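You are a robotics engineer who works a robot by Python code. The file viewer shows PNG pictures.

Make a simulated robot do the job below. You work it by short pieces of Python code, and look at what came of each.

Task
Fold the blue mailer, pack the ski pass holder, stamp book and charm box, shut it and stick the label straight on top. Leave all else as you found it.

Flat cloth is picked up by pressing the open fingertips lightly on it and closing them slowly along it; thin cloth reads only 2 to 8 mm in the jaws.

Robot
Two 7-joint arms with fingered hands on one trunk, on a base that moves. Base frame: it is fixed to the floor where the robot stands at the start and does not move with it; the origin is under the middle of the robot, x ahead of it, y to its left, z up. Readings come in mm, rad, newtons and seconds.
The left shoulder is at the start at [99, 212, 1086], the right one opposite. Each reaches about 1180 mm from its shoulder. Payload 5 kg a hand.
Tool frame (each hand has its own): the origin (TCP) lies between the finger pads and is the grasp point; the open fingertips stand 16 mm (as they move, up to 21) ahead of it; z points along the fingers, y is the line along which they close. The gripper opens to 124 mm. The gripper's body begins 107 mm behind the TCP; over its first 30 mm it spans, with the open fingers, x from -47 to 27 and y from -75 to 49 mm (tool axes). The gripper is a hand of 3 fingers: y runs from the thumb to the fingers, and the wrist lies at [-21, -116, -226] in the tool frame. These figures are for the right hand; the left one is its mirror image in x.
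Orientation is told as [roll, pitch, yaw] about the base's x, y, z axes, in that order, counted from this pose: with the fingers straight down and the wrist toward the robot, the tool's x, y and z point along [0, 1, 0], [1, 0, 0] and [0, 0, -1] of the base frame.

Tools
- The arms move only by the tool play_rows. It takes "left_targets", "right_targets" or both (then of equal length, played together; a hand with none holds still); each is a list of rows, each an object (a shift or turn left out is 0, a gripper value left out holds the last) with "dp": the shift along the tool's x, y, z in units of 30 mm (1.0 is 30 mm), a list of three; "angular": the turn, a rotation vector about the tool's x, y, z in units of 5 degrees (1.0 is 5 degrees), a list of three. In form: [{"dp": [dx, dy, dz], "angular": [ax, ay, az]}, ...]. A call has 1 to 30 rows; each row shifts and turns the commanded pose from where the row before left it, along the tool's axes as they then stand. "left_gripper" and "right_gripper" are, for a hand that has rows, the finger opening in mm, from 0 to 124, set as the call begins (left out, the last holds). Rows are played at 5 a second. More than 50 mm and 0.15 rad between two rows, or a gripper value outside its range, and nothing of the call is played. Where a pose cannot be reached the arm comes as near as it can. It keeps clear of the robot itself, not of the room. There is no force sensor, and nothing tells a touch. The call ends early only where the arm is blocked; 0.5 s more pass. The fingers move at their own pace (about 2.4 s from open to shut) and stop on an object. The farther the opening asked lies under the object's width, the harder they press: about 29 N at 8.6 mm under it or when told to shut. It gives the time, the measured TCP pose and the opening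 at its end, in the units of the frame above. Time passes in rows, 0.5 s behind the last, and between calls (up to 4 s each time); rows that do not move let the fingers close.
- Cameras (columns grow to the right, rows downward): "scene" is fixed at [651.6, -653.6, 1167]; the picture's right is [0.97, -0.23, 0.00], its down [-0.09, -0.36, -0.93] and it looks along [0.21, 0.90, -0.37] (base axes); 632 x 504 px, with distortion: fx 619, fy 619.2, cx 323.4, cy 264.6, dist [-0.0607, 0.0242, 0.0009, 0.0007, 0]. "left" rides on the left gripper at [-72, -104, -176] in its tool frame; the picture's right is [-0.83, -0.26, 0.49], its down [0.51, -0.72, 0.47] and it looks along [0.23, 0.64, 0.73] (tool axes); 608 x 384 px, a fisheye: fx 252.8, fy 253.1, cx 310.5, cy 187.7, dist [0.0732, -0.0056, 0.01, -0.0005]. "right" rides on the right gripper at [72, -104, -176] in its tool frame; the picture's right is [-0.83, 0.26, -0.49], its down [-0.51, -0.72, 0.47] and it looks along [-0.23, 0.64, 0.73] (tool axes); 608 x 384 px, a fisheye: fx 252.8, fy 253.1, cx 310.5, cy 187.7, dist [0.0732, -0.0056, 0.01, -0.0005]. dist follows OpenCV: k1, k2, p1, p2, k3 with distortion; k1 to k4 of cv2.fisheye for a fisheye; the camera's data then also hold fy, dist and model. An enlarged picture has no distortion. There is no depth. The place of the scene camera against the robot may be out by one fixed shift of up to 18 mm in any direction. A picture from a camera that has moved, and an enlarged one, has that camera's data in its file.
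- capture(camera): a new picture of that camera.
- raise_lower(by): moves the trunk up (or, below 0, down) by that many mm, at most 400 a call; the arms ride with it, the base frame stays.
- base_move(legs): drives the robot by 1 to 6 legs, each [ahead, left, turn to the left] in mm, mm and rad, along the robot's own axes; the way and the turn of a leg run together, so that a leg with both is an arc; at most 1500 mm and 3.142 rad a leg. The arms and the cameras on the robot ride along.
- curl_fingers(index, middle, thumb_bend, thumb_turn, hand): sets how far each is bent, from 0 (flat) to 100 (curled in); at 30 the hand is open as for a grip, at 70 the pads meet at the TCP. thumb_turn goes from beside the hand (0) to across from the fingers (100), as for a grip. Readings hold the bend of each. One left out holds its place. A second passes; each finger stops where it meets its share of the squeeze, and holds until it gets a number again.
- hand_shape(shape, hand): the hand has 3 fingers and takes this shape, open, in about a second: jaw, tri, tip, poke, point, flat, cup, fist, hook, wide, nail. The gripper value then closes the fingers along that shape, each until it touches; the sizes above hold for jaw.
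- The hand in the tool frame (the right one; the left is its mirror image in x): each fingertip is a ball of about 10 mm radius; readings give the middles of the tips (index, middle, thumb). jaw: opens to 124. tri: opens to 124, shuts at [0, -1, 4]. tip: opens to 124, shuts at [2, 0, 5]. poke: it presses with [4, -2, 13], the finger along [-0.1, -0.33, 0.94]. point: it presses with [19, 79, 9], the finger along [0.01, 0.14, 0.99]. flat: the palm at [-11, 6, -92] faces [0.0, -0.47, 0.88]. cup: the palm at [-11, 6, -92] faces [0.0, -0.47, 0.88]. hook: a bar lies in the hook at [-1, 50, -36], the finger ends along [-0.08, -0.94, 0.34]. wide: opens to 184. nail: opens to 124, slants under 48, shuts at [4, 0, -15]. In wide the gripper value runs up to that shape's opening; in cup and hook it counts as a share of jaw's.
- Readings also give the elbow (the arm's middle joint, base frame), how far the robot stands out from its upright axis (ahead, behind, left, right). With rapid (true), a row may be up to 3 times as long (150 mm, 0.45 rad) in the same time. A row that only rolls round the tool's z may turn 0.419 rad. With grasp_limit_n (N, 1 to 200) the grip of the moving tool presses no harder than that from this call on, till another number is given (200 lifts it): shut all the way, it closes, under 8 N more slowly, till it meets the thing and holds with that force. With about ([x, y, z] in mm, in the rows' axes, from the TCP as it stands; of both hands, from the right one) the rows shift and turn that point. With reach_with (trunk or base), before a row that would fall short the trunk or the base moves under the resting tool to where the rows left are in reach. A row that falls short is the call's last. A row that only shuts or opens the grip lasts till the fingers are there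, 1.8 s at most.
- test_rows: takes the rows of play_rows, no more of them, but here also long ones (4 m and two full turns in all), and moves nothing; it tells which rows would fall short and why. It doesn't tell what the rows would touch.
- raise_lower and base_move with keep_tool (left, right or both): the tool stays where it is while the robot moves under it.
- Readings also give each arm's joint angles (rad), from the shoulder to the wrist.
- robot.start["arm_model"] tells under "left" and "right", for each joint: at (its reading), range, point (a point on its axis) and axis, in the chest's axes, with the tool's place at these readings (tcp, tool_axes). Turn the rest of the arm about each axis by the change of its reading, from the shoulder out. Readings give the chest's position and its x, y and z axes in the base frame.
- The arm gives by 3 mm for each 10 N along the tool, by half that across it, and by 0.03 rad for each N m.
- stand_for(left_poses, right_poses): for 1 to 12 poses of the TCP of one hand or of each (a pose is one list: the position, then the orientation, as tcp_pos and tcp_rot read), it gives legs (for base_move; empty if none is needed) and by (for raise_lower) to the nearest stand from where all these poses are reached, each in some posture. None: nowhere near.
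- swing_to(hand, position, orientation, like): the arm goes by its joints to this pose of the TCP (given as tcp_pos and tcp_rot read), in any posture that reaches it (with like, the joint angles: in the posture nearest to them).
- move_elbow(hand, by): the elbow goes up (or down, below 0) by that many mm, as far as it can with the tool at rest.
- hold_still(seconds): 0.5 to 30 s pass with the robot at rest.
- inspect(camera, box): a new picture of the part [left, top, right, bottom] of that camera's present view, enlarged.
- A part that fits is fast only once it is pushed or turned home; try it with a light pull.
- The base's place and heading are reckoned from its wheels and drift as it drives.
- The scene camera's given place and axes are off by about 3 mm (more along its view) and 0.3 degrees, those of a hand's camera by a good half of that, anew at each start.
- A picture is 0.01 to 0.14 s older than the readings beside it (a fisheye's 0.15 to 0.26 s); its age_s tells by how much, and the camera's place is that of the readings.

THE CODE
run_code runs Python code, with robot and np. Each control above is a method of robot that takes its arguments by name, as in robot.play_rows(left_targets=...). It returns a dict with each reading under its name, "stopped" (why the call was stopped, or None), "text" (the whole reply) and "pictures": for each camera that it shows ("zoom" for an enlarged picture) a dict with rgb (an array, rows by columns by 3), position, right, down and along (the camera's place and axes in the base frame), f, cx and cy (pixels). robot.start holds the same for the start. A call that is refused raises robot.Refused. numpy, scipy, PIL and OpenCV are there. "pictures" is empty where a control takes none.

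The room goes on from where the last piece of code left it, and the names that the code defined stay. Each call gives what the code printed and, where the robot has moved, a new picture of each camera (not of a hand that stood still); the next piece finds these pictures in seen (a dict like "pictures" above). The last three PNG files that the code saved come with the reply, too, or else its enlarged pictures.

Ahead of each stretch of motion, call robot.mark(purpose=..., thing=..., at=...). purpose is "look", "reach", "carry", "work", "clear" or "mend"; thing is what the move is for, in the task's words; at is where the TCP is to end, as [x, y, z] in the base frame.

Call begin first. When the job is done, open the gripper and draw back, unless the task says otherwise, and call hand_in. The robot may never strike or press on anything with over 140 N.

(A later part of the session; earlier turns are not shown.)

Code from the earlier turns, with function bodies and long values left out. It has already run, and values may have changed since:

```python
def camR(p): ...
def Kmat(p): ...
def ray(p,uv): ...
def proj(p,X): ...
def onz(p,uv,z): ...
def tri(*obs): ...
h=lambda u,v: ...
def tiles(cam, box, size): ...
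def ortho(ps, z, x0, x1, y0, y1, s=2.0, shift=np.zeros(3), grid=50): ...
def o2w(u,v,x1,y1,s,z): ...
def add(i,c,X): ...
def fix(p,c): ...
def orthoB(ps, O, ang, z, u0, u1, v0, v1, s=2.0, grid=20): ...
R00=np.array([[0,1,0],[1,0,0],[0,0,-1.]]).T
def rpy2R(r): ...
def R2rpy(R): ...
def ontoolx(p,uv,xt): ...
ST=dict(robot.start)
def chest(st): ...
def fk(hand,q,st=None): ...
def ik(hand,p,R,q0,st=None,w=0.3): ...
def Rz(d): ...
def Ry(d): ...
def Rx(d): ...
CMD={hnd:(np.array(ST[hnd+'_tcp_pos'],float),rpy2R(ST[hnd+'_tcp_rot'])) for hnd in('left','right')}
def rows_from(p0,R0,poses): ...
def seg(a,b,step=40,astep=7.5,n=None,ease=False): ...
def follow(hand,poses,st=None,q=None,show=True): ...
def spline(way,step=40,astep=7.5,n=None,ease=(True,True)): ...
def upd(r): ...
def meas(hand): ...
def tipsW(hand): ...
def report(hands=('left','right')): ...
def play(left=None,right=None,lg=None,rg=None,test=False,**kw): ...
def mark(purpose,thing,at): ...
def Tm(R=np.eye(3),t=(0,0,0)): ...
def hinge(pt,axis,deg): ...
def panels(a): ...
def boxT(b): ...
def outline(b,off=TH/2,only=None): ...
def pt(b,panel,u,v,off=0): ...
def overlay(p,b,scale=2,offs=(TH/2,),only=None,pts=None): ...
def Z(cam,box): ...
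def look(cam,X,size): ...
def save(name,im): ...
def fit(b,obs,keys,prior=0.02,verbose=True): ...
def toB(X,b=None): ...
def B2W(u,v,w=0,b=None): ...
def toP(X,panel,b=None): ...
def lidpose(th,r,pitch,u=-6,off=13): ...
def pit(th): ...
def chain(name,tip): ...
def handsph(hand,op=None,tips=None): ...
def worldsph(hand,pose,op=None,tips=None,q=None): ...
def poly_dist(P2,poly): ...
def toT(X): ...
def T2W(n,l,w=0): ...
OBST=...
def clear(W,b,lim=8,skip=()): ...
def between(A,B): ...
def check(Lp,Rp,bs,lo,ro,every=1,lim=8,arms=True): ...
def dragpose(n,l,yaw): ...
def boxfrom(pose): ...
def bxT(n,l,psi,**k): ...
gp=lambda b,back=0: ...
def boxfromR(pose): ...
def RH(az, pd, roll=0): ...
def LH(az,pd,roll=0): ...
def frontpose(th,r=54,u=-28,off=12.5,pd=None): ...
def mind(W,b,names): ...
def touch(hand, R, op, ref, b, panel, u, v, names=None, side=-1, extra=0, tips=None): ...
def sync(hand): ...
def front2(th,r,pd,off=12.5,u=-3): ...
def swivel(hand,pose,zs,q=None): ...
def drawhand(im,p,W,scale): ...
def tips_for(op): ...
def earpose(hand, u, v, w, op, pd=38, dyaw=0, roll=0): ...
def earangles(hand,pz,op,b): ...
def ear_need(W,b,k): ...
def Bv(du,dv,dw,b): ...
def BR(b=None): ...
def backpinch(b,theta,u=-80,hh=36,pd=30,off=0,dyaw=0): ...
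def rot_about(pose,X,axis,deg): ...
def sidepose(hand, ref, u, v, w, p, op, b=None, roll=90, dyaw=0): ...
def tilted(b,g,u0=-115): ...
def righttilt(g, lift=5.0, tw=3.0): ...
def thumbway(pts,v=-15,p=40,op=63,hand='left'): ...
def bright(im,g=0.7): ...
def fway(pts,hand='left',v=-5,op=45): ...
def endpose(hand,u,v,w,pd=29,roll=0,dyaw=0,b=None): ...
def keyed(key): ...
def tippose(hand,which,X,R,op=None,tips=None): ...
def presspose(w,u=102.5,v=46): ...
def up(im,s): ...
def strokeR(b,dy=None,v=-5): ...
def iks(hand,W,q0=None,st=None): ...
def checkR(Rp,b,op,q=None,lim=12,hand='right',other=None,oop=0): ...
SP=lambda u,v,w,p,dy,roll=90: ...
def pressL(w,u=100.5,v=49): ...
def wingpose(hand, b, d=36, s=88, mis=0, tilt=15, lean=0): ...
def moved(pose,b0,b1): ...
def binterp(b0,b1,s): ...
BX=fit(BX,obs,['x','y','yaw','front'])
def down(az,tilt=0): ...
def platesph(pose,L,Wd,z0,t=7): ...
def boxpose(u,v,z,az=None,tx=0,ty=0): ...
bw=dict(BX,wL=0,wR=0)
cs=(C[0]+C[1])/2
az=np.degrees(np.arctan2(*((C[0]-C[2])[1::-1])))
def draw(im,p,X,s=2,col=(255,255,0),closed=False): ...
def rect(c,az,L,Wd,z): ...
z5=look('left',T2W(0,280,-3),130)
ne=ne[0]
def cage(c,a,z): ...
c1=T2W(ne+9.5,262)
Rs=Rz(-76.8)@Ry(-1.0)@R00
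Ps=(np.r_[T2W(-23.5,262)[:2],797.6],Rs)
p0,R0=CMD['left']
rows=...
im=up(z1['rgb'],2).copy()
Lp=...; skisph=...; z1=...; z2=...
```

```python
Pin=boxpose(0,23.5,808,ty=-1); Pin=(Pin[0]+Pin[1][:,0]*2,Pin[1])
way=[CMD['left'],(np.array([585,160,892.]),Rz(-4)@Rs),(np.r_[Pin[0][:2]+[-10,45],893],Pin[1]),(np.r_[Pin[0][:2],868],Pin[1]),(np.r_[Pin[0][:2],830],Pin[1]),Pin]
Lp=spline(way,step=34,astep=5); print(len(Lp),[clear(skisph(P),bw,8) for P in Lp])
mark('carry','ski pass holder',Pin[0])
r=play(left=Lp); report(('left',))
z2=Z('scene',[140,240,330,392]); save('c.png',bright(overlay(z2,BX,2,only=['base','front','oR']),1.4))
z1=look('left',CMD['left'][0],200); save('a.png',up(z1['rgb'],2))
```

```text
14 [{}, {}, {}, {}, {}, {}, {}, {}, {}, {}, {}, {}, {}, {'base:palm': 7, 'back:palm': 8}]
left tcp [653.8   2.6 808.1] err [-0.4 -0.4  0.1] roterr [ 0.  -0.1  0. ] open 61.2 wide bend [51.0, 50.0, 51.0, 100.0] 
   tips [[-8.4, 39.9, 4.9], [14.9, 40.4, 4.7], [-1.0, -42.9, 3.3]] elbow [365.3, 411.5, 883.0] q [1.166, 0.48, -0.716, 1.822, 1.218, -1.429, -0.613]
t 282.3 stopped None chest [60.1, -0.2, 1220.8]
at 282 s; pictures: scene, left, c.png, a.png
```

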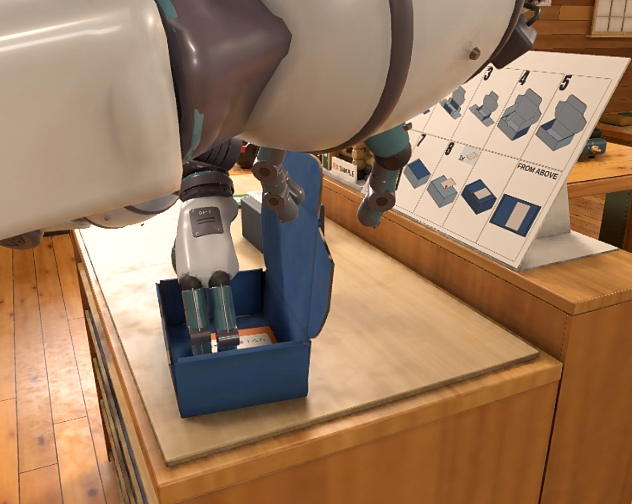

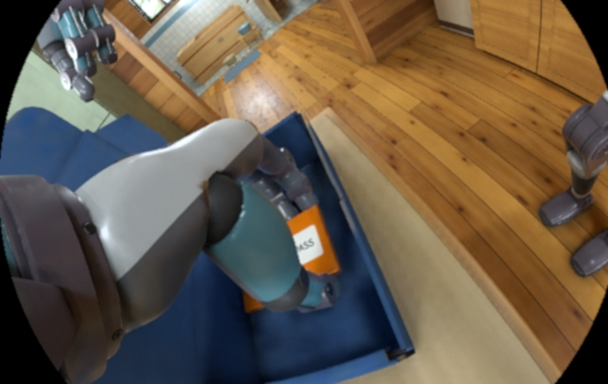

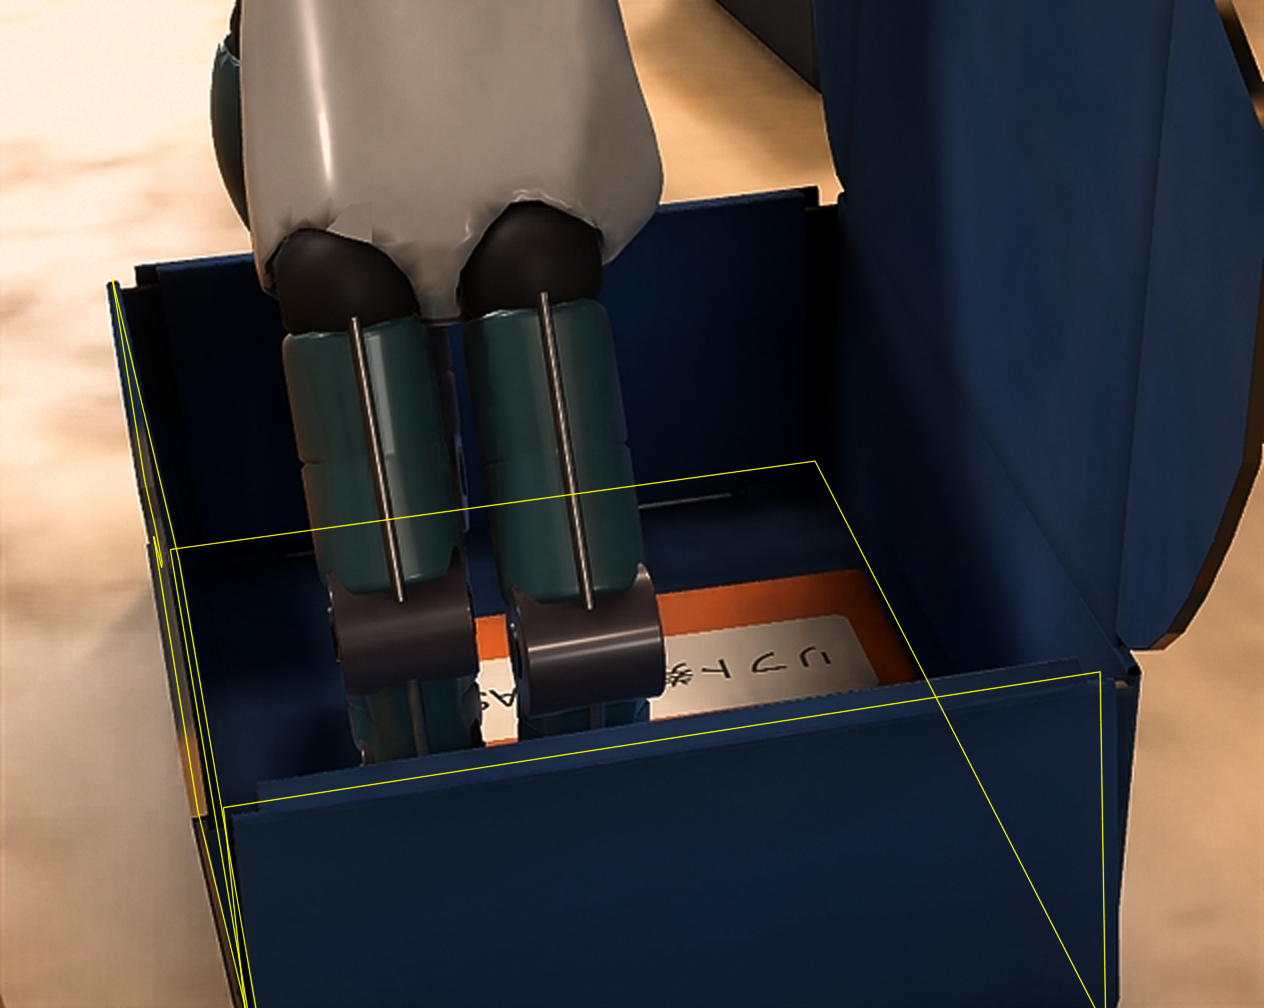

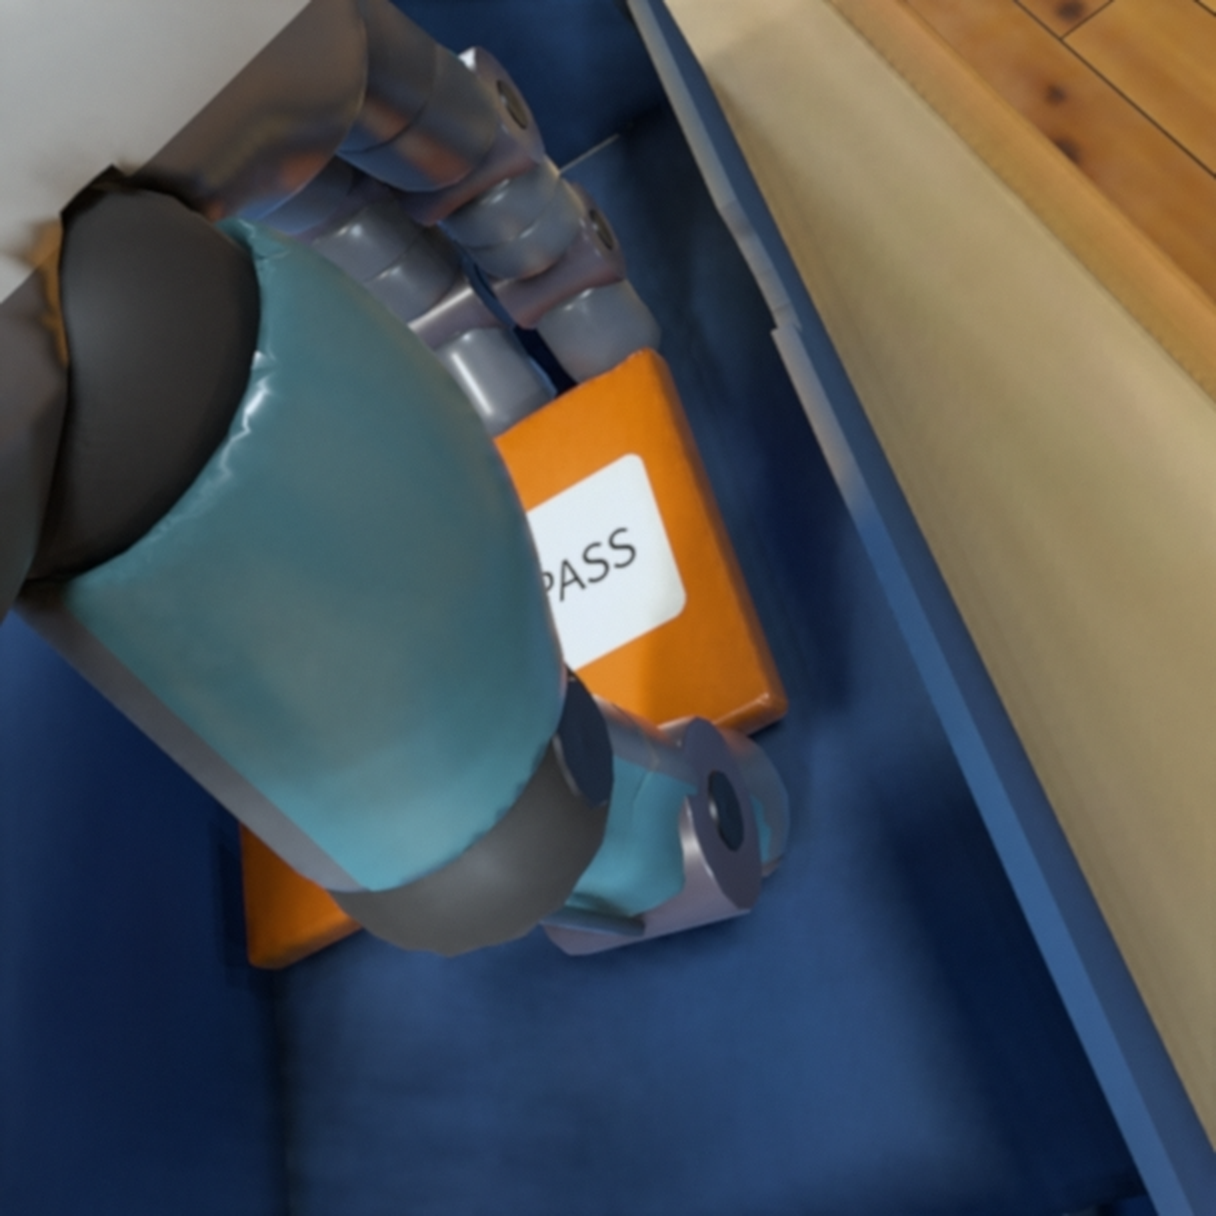

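```python
import inspect as _i
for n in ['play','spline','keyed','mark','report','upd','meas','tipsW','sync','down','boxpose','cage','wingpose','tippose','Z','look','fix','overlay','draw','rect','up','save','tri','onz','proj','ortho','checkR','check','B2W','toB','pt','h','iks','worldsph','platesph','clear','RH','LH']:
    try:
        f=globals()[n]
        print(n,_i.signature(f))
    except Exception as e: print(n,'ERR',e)
print(CMD)
print(BX)
print(ST.keys() if hasattr(ST,'keys') else type(ST))
print(OBST)
```

```text
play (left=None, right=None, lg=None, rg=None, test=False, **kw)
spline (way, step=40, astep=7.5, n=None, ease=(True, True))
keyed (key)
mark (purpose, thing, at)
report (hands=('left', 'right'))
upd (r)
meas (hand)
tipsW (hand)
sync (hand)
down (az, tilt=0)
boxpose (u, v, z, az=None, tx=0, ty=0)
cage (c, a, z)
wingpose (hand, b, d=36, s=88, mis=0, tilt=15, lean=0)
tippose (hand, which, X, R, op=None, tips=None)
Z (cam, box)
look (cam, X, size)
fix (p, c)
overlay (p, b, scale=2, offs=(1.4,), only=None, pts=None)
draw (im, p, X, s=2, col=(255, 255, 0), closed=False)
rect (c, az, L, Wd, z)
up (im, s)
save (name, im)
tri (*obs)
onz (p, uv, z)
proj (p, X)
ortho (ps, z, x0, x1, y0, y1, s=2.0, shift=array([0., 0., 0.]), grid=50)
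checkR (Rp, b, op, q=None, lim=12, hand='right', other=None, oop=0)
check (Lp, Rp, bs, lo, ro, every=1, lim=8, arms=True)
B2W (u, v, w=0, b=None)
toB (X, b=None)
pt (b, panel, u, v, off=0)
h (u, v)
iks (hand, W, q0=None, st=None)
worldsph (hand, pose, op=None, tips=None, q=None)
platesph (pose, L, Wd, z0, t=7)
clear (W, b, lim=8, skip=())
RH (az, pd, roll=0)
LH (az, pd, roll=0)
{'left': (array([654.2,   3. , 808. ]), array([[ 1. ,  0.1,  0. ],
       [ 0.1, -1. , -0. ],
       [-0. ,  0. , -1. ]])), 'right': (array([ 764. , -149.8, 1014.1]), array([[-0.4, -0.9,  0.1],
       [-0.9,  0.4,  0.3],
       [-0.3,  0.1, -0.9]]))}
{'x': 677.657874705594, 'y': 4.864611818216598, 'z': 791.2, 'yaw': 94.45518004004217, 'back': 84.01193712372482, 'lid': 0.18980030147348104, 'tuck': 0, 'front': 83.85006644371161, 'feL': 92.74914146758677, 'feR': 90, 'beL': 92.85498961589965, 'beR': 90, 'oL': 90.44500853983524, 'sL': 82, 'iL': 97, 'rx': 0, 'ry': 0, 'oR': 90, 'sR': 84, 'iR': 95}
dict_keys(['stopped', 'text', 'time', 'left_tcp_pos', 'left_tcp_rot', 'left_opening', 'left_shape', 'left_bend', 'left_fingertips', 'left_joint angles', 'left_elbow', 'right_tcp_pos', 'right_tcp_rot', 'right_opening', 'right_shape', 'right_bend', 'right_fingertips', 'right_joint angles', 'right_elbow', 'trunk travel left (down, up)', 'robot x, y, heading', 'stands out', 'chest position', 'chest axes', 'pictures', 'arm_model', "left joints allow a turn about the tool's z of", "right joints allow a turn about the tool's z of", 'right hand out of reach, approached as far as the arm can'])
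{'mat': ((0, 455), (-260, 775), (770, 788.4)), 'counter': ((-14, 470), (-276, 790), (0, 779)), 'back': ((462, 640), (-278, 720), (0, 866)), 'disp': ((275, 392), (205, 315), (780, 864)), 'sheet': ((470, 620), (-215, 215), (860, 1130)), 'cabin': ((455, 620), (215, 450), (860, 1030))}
at 282 s; pictures: none, as the robot has not moved
```

```python
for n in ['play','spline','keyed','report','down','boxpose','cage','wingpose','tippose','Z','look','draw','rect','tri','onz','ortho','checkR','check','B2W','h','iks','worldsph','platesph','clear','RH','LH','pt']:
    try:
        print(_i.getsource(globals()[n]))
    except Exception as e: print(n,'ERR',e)
ps={c:robot.capture(camera=c)['pictures'][c] for c in ['scene','left','right']}
for c in ps: save('cur_'+c,up(ps[c]['rgb'],2))
```

```text
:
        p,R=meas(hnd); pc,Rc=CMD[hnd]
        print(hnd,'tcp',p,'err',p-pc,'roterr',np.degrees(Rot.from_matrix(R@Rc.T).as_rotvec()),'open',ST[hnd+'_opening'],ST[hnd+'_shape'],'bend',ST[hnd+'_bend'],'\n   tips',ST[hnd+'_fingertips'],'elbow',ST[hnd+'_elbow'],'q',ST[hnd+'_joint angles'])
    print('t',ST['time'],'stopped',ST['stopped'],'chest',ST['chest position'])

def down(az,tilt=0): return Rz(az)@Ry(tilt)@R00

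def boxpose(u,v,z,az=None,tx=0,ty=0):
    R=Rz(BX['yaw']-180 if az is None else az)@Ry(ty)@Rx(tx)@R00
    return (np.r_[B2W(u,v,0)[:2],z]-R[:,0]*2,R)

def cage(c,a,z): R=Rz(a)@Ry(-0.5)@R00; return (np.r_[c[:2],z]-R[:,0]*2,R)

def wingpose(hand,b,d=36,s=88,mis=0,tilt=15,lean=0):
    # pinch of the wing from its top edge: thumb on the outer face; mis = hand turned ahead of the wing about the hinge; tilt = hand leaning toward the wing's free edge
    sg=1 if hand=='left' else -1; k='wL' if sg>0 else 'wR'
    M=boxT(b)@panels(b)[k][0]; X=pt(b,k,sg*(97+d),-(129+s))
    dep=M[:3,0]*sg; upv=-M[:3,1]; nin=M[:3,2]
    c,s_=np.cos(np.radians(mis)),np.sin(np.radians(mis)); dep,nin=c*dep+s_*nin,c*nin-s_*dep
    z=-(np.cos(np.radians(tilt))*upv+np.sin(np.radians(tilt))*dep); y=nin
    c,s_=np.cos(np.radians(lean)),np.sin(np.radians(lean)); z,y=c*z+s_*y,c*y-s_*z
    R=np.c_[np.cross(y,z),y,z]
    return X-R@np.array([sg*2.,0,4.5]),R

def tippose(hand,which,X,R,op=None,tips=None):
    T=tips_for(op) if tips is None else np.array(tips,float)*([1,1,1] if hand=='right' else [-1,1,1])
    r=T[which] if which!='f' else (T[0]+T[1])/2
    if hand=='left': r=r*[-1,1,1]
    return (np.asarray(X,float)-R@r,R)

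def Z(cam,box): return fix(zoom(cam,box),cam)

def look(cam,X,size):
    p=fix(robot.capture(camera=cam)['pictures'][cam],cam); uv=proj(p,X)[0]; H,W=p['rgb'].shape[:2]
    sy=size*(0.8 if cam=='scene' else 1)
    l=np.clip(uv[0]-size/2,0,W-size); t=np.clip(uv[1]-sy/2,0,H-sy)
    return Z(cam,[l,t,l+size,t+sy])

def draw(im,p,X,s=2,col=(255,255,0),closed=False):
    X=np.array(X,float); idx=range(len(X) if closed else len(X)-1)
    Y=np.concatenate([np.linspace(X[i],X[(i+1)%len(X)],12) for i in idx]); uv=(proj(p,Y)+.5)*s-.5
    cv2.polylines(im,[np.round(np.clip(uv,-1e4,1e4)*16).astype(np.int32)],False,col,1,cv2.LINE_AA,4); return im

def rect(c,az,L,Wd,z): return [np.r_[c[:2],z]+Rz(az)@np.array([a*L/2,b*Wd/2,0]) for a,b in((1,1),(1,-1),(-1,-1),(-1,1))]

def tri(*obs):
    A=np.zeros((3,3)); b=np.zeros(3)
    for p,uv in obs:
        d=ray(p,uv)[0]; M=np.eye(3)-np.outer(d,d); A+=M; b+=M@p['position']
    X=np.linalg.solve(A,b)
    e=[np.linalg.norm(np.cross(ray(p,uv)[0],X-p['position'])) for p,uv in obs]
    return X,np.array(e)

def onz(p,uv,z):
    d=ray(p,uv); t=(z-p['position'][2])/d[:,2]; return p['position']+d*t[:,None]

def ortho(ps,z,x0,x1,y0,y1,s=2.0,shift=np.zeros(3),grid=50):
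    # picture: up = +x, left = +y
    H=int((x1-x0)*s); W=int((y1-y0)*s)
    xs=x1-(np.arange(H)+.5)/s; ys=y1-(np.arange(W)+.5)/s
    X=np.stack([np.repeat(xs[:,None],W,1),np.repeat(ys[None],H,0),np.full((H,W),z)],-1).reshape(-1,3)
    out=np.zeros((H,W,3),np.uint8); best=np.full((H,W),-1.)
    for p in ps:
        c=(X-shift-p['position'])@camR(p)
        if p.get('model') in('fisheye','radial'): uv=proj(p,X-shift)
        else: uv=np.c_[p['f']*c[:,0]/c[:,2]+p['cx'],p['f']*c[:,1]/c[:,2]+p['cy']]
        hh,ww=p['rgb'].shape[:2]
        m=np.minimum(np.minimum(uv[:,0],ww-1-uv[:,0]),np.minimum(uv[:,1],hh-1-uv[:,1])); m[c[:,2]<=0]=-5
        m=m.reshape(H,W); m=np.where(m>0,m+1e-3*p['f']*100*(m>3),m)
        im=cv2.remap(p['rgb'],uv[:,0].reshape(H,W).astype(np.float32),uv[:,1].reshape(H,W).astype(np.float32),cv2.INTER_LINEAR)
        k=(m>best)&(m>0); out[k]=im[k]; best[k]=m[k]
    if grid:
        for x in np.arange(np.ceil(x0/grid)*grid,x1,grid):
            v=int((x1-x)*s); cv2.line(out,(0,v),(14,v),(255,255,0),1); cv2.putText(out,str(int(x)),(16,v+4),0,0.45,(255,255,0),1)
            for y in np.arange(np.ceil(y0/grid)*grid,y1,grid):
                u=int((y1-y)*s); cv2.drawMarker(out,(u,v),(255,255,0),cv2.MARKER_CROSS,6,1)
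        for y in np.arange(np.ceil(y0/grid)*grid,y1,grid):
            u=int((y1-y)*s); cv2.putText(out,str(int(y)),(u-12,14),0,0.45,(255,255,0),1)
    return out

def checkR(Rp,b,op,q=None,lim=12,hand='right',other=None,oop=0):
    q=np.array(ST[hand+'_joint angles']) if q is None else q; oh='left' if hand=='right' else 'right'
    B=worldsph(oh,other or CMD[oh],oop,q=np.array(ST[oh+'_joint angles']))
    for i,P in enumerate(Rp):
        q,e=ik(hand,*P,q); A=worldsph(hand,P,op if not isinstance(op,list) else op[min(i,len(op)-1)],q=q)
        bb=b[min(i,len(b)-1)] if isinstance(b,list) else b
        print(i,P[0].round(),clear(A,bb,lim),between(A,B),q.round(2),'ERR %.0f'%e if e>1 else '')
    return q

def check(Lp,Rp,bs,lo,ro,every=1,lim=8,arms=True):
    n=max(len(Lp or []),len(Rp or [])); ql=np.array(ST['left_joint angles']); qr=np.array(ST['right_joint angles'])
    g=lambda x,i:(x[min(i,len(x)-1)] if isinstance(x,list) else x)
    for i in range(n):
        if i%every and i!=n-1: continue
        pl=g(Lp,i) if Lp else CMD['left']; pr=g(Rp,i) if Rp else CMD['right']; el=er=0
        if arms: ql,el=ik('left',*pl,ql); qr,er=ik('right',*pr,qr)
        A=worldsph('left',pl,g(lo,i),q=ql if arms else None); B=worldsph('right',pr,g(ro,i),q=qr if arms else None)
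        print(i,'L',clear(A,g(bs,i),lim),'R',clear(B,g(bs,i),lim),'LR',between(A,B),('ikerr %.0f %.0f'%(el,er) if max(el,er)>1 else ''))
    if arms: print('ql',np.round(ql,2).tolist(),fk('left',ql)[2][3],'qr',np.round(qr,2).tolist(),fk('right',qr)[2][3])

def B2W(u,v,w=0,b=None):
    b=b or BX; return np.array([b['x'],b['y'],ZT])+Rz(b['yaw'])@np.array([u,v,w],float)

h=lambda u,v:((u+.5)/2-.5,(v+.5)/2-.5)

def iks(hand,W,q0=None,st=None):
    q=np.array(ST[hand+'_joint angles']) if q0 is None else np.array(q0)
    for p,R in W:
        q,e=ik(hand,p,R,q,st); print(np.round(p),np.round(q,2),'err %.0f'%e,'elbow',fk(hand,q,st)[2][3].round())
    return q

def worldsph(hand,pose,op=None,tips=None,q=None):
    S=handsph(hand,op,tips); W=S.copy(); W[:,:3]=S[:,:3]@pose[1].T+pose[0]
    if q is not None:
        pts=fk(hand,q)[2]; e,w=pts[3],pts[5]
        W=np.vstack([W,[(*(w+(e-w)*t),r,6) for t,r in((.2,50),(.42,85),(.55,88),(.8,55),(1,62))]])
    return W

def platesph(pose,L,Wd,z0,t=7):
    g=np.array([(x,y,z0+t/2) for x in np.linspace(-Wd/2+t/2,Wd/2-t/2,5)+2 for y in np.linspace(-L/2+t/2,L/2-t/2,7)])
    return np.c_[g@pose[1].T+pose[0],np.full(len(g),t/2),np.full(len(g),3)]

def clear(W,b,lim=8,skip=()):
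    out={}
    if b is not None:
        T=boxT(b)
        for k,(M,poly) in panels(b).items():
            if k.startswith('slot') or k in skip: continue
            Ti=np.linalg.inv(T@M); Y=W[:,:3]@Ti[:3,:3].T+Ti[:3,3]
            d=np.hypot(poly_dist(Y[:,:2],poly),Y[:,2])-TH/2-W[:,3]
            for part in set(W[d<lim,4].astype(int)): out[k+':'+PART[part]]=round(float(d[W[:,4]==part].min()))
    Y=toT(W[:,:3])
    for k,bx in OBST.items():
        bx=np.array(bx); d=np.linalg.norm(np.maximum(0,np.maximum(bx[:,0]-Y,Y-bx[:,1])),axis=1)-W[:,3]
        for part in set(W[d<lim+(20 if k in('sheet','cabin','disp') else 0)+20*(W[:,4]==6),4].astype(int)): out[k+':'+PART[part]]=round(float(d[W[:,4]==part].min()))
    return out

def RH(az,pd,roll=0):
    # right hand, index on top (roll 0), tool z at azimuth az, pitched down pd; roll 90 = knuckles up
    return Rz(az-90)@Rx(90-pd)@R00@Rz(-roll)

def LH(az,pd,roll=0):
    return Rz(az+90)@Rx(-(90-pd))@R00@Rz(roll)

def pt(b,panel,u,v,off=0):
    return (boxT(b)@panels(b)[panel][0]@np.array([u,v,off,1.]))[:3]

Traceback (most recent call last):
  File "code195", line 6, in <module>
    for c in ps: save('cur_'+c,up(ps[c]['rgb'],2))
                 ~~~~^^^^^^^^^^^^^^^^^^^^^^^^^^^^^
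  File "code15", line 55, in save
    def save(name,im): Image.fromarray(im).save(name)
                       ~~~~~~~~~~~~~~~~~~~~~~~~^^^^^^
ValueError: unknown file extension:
at 282 s; pictures: none, as the robot has not moved
```

```python
for c in ps: save('cur_'+c+'.png',up(ps[c]['rgb'],2))
report()
```

```text
left tcp [653.8   2.6 808.1] err [-0.4 -0.4  0.1] roterr [ 0.  -0.1  0. ] open 61.2 wide bend [51.0, 50.0, 51.0, 100.0] 
   tips [[-8.4, 39.9, 4.9], [14.9, 40.4, 4.7], [-1.0, -42.9, 3.3]] elbow [365.3, 411.5, 883.0] q [1.166, 0.48, -0.716, 1.822, 1.218, -1.429, -0.613]
right tcp [ 763.8 -148.4 1014.7] err [-0.2  1.4  0.6] roterr [ 0.  -0.3 -0.1] open 48.6 wide bend [54.0, 54.0, 55.0, 100.0] 
   tips [[9.2, 35.5, 5.8], [-14.7, 34.9, 4.8], [-0.3, -36.4, 3.0]] elbow [484.1, -455.0, 1131.0] q [1.841, 0.599, -1.101, 1.248, 2.096, -1.888, -2.021]
t 282.3 stopped None chest [60.1, -0.2, 1220.8]
at 282 s; pictures: cur_scene.png, cur_left.png, cur_right.png
```

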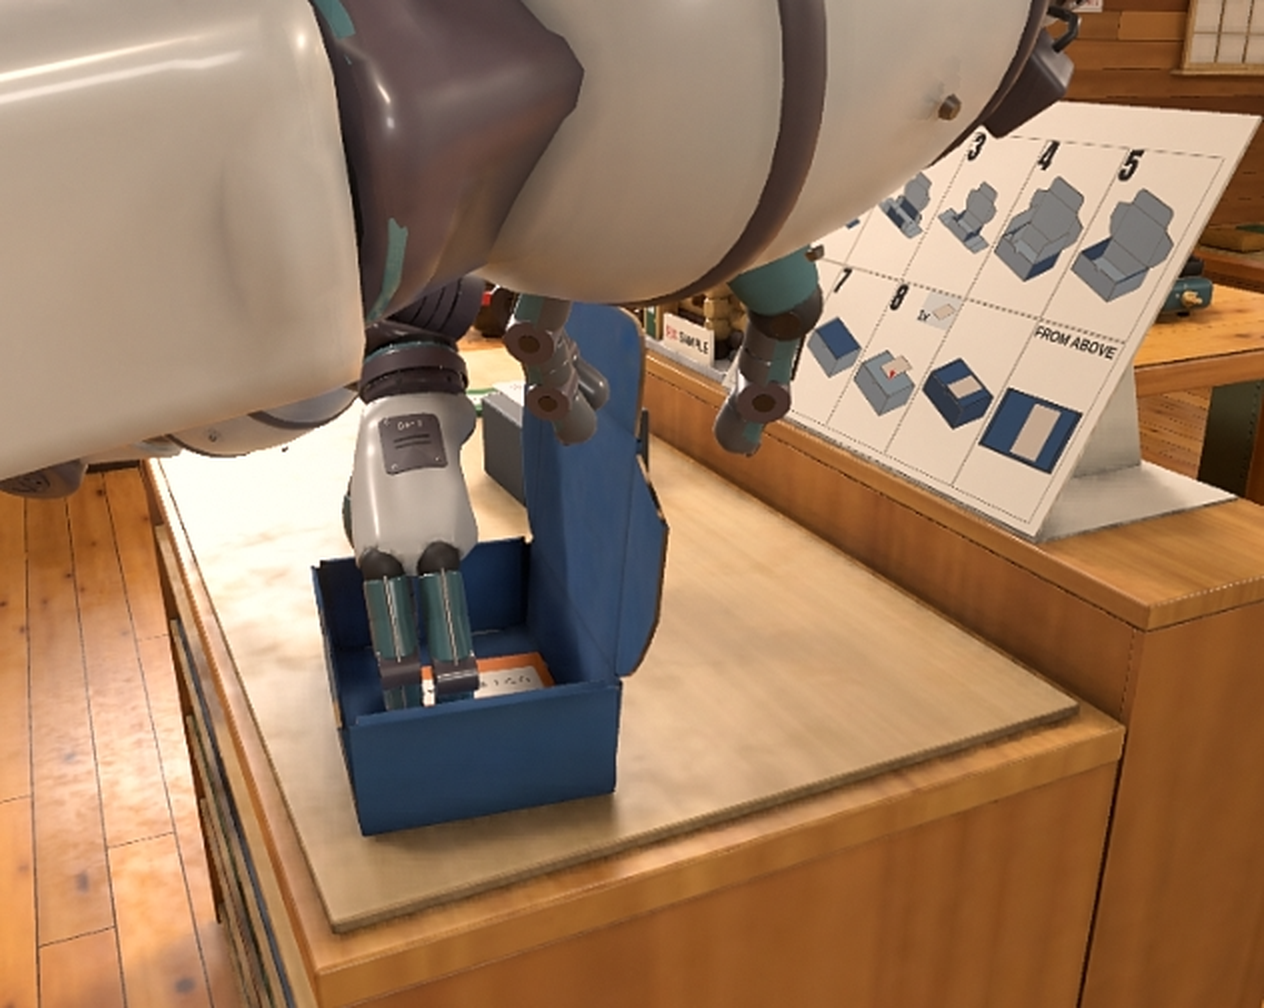

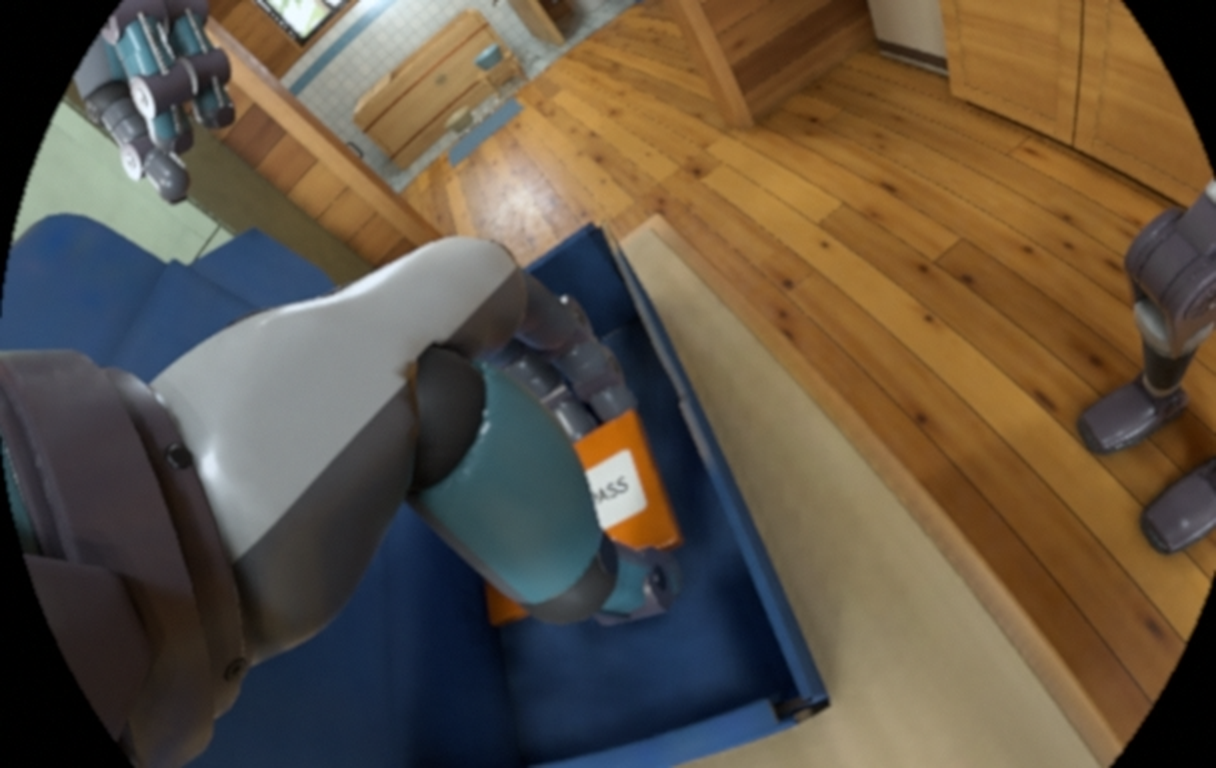

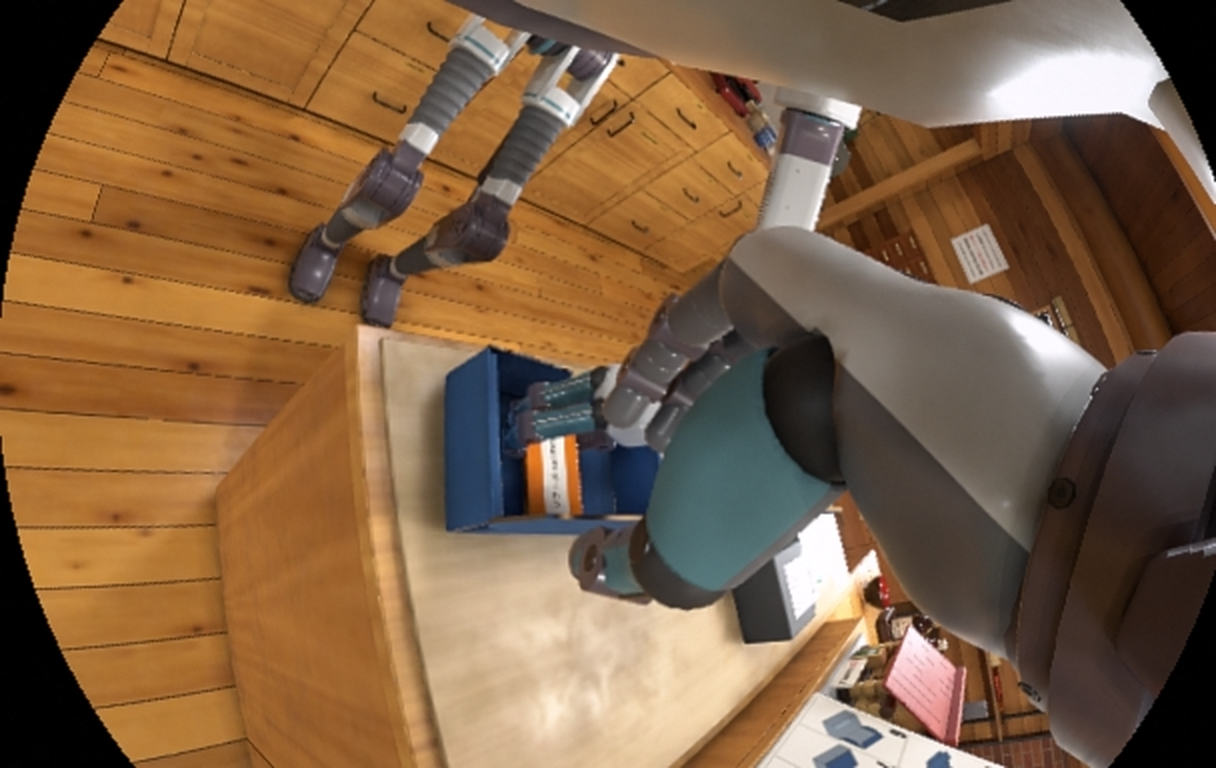

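```python
bw=dict(BX,wL=0,wR=0)
P0=CMD['left']
Pup=(P0[0]+[-4,0,92],P0[1])
cb=np.array([743.7,668,0]); 
Pb=cage(cb,2.9,868)
W1=[P0]+spline([P0,Pup],step=32,ease=(True,False))
W2=spline([Pup,(np.array([655,170,935.]),down(-62)),(np.array([700,520,925.]),down(-12)),Pb],step=45,astep=7.5,ease=(False,True))
q=checkR(W1,bw,80,hand='left',oop=50)
q=checkR(W2,bw,140,q=q,hand='left',oop=50)
play(left=(W1+W2)[:30],test=True)
print(len(W1),len(W2))
```

```text
0 [654.   3. 808.] {'base:index': 3, 'base:middle': 2, 'base:thumb': 2, 'mat:index': 6, 'mat:middle': 5, 'mat:thumb': 5} (125, 'palm', 'middle') [ 1.2  0.5 -0.7  1.8  1.2 -1.4 -0.6] 
1 [654.   3. 821.] {} (117, 'palm', 'middle') [ 1.2  0.5 -0.7  1.8  1.2 -1.4 -0.6] 
2 [653.   3. 847.] {} (104, 'palm', 'middle') [ 1.2  0.5 -0.7  1.9  1.2 -1.5 -0.6] 
3 [651.   3. 874.] {} (92, 'palm', 'middle') [ 1.2  0.5 -0.7  1.9  1.3 -1.5 -0.5] 
4 [650.   3. 900.] {} (81, 'middle', 'middle') [ 1.3  0.5 -0.7  1.9  1.3 -1.6 -0.5] 
0 [651.  44. 912.] {} (91, 'middle', 'middle') [ 1.2  0.5 -0.6  1.9  1.3 -1.5 -0.4] 
1 [652.  85. 923.] {} (121, 'middle', 'middle') [ 1.2  0.6 -0.6  2.   1.3 -1.5 -0.4] 
2 [653. 127. 932.] {} (160, 'middle', 'middle') [ 1.2  0.7 -0.5  2.   1.3 -1.5 -0.3] 
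3 [655. 170. 935.] {} (204, 'middle', 'middle') [ 1.2  0.8 -0.5  2.   1.3 -1.5 -0.3] 
4 [657. 213. 935.] {} (252, 'index', 'middle') [ 1.1  0.8 -0.4  2.   1.3 -1.4 -0.2] 
5 [661. 255. 934.] {} (296, 'index', 'middle') [ 1.1  0.9 -0.4  2.   1.3 -1.4 -0.2] 
6 [665. 298. 934.] {} (342, 'index', 'middle') [ 1.   1.  -0.4  2.   1.3 -1.3 -0.1] 
7 [670. 340. 933.] {} (389, 'index', 'middle') [ 1.   1.1 -0.3  2.   1.3 -1.3 -0.1] 
8 [676. 382. 931.] {} (437, 'index', 'middle') [ 1.   1.1 -0.3  2.   1.3 -1.2 -0.1] 
9 [683. 425. 930.] {} (486, 'index', 'middle') [ 0.9  1.2 -0.3  1.9  1.3 -1.2 -0. ] 
10 [690. 467. 928.] {} (535, 'index', 'middle') [ 0.9  1.2 -0.3  1.9  1.3 -1.1  0. ] 
11 [698. 509. 926.] {} (570, 'cam', 'middle') [ 0.9  1.2 -0.2  1.8  1.2 -1.1  0.1] 
12 [707. 550. 920.] {} (598, 'cam', 'middle') [ 0.9  1.3 -0.2  1.8  1.2 -1.1  0.1] 
13 [718. 589. 907.] {} (624, 'cam', 'middle') [ 0.9  1.2 -0.2  1.7  1.2 -1.1  0.1] 
14 [730. 626. 889.] {} (648, 'cam', 'middle') [ 0.9  1.2 -0.3  1.6  1.2 -1.1  0.1] 
15 [739. 653. 875.] {} (667, 'cam', 'middle') [ 0.9  1.2 -0.3  1.5  1.2 -1.1  0.1] 
16 [744. 666. 868.] {} (676, 'cam', 'middle') [ 0.9  1.2 -0.3  1.5  1.2 -1.   0.1] 
every row is in reach
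left fingertips at the last pose, as now bent (base frame): [[784.0, 659.0, 863.0], [783.0, 683.0, 862.0], [701.0, 663.0, 864.0]]
5 17
at 282 s; pictures: scene
```

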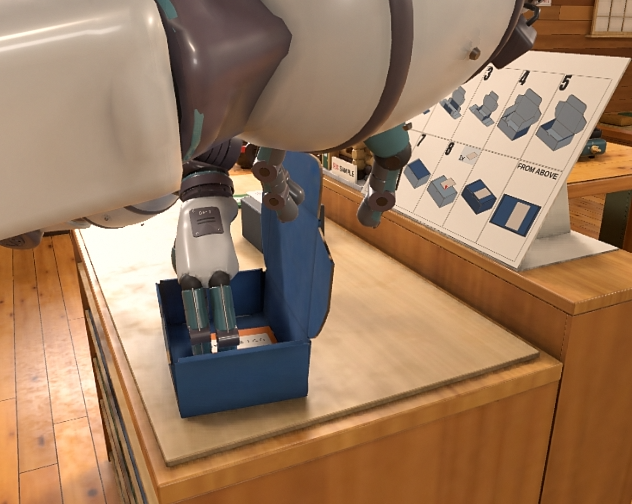

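```python
mark('clear','ski pass holder',Pup[0])
play(left=[P0]+W1,lg=82,grasp_limit_n=200)
print(ST['left_opening'])
mark('reach','stamp book',Pb[0])
play(left=W2+[W2[-1]],lg=142)
report(('left',))
pl=fix(robot.capture(camera='left')['pictures']['left'],'left')
im=up(pl['rgb'],2); draw(im,pl,rect(cb,2.9,123,88.5,796),closed=True); save('a.png',im)
z=look('left',np.r_[cb[:2],796],230); zb0=z
im=up(z['rgb'],2); draw(im,z,rect(cb,2.9,123,88.5,796),closed=True); save('b.png',im)
z=look('right',B2W(0,0,0),120); save('c.png',up(z['rgb'],2))
```

```text
82.5
left tcp [741.3 667.  868.7] err [-2.5  1.   0.7] roterr [-0.1 -0.   0.1] open 142.7 wide bend [27.0, 26.0, 8.0, 98.0] 
   tips [[-8.6, 80.2, -1.3], [15.5, 81.1, 0.0], [0.0, -80.6, -3.5]] elbow [193.9, 624.3, 993.3] q [0.862, 1.037, -0.038, 1.475, 1.03, -1.183, -0.014]
t 289.0 stopped None chest [59.5, -0.2, 1220.3]
at 289 s; pictures: scene, left, a.png, b.png, c.png
```

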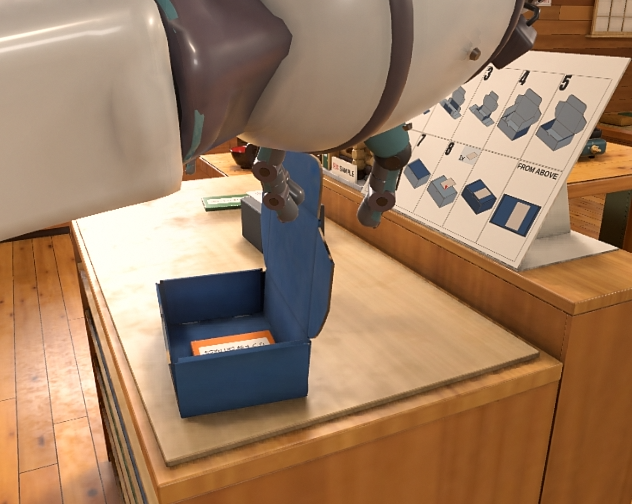

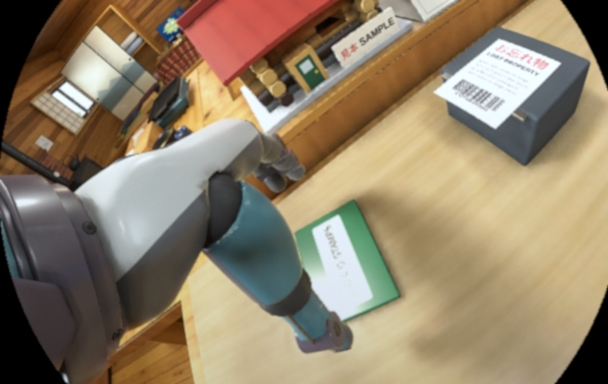

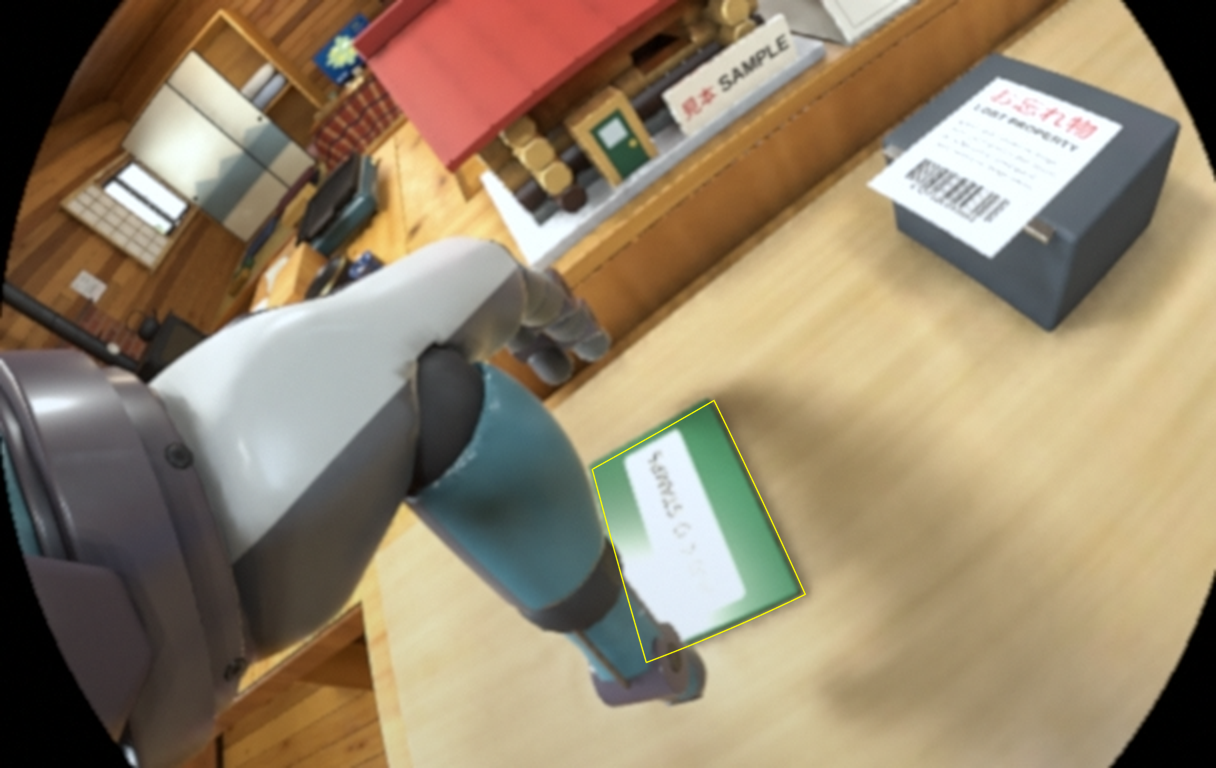

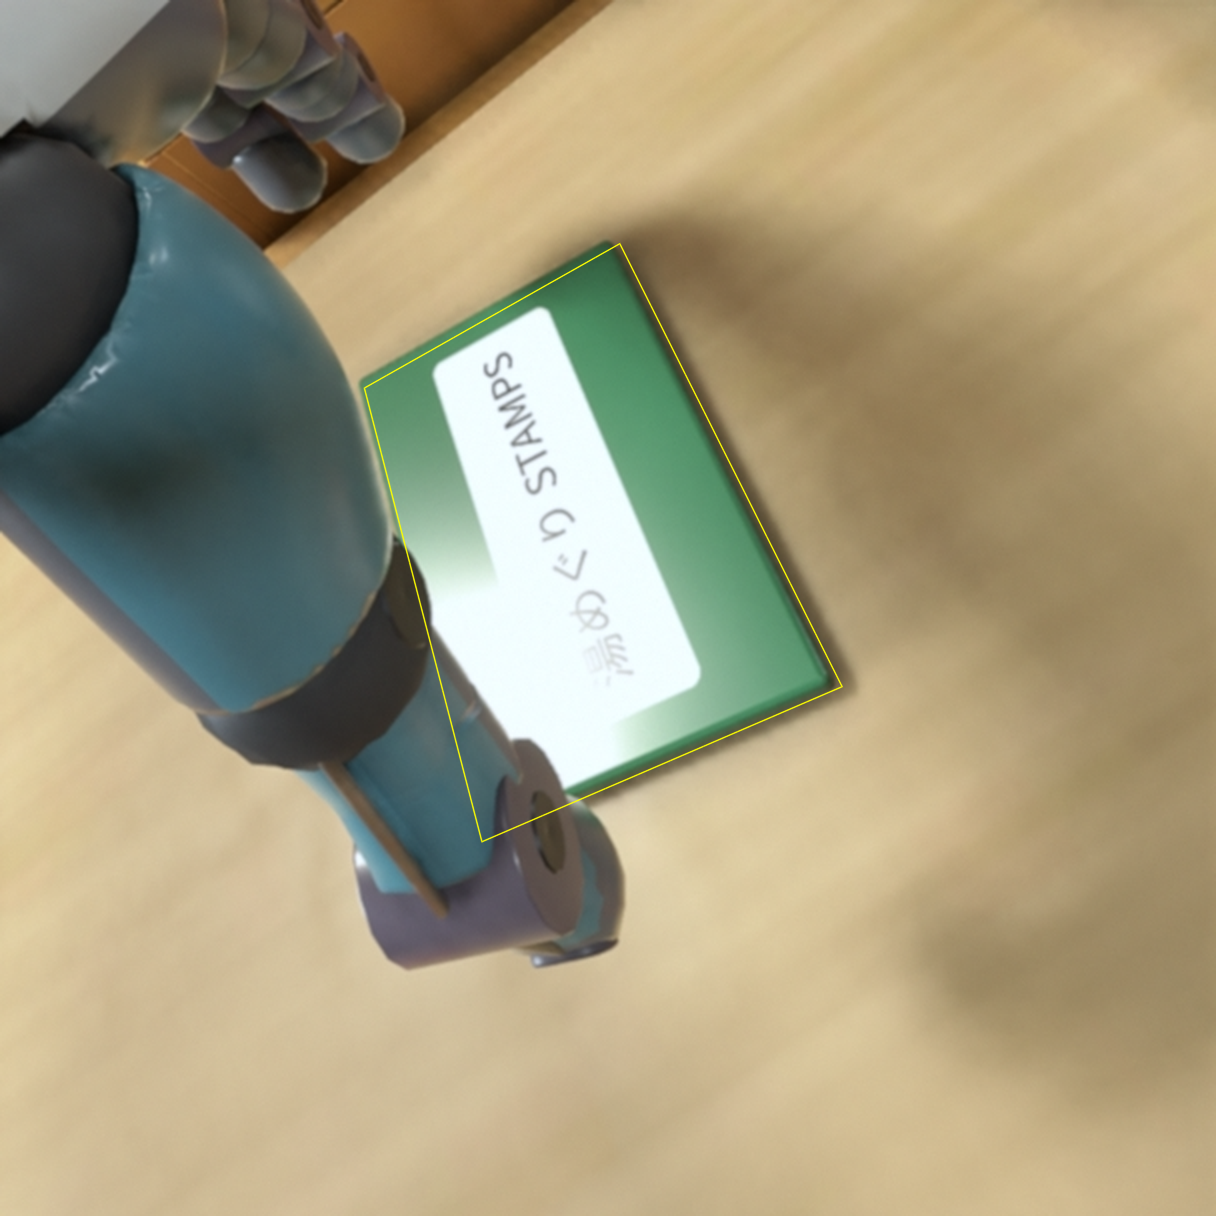

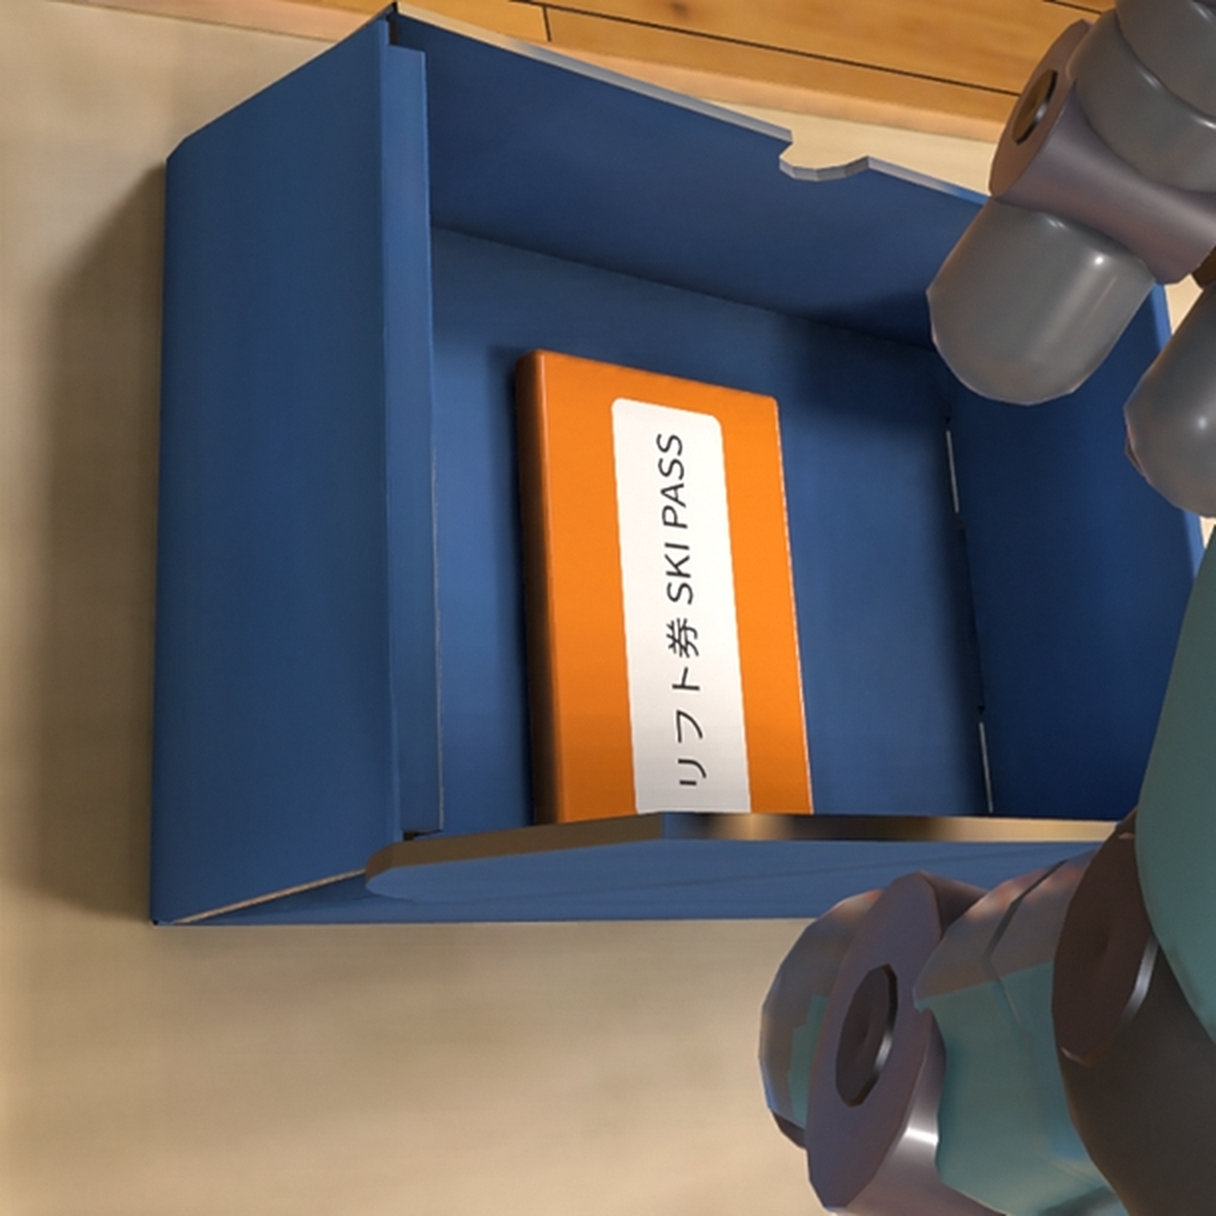

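```python
zs=Z('scene',[195,185,255,225]); 
im=up(zs['rgb'],2); draw(im,zs,rect(cb,2.9,123,88.5,796),closed=True); draw(im,zs,rect(cb,2.9,123,88.5,788.4),col=(255,0,0),closed=True); save('a.png',im)
zl=look('left',np.r_[cb[:2],796],135); save('b.png',up(zl['rgb'],2))
print(zs['rgb'].shape,zl['rgb'].shape)
for X in [(612,240),(360,384),(828,680)]:
    print([onz(zb0,h(*X),z)[0].round(1) for z in (796,800)])
```

```text
(504, 632, 3) (608, 608, 3)
[array([809.5, 628.5, 796. ]), array([806.7, 627.8, 800. ])]
[array([804.7, 716.4, 796. ]), array([802. , 714.3, 800. ])]
[array([686.4, 622.8, 796. ]), array([685.7, 622.2, 800. ])]
at 289 s; pictures: a.png, b.png
```

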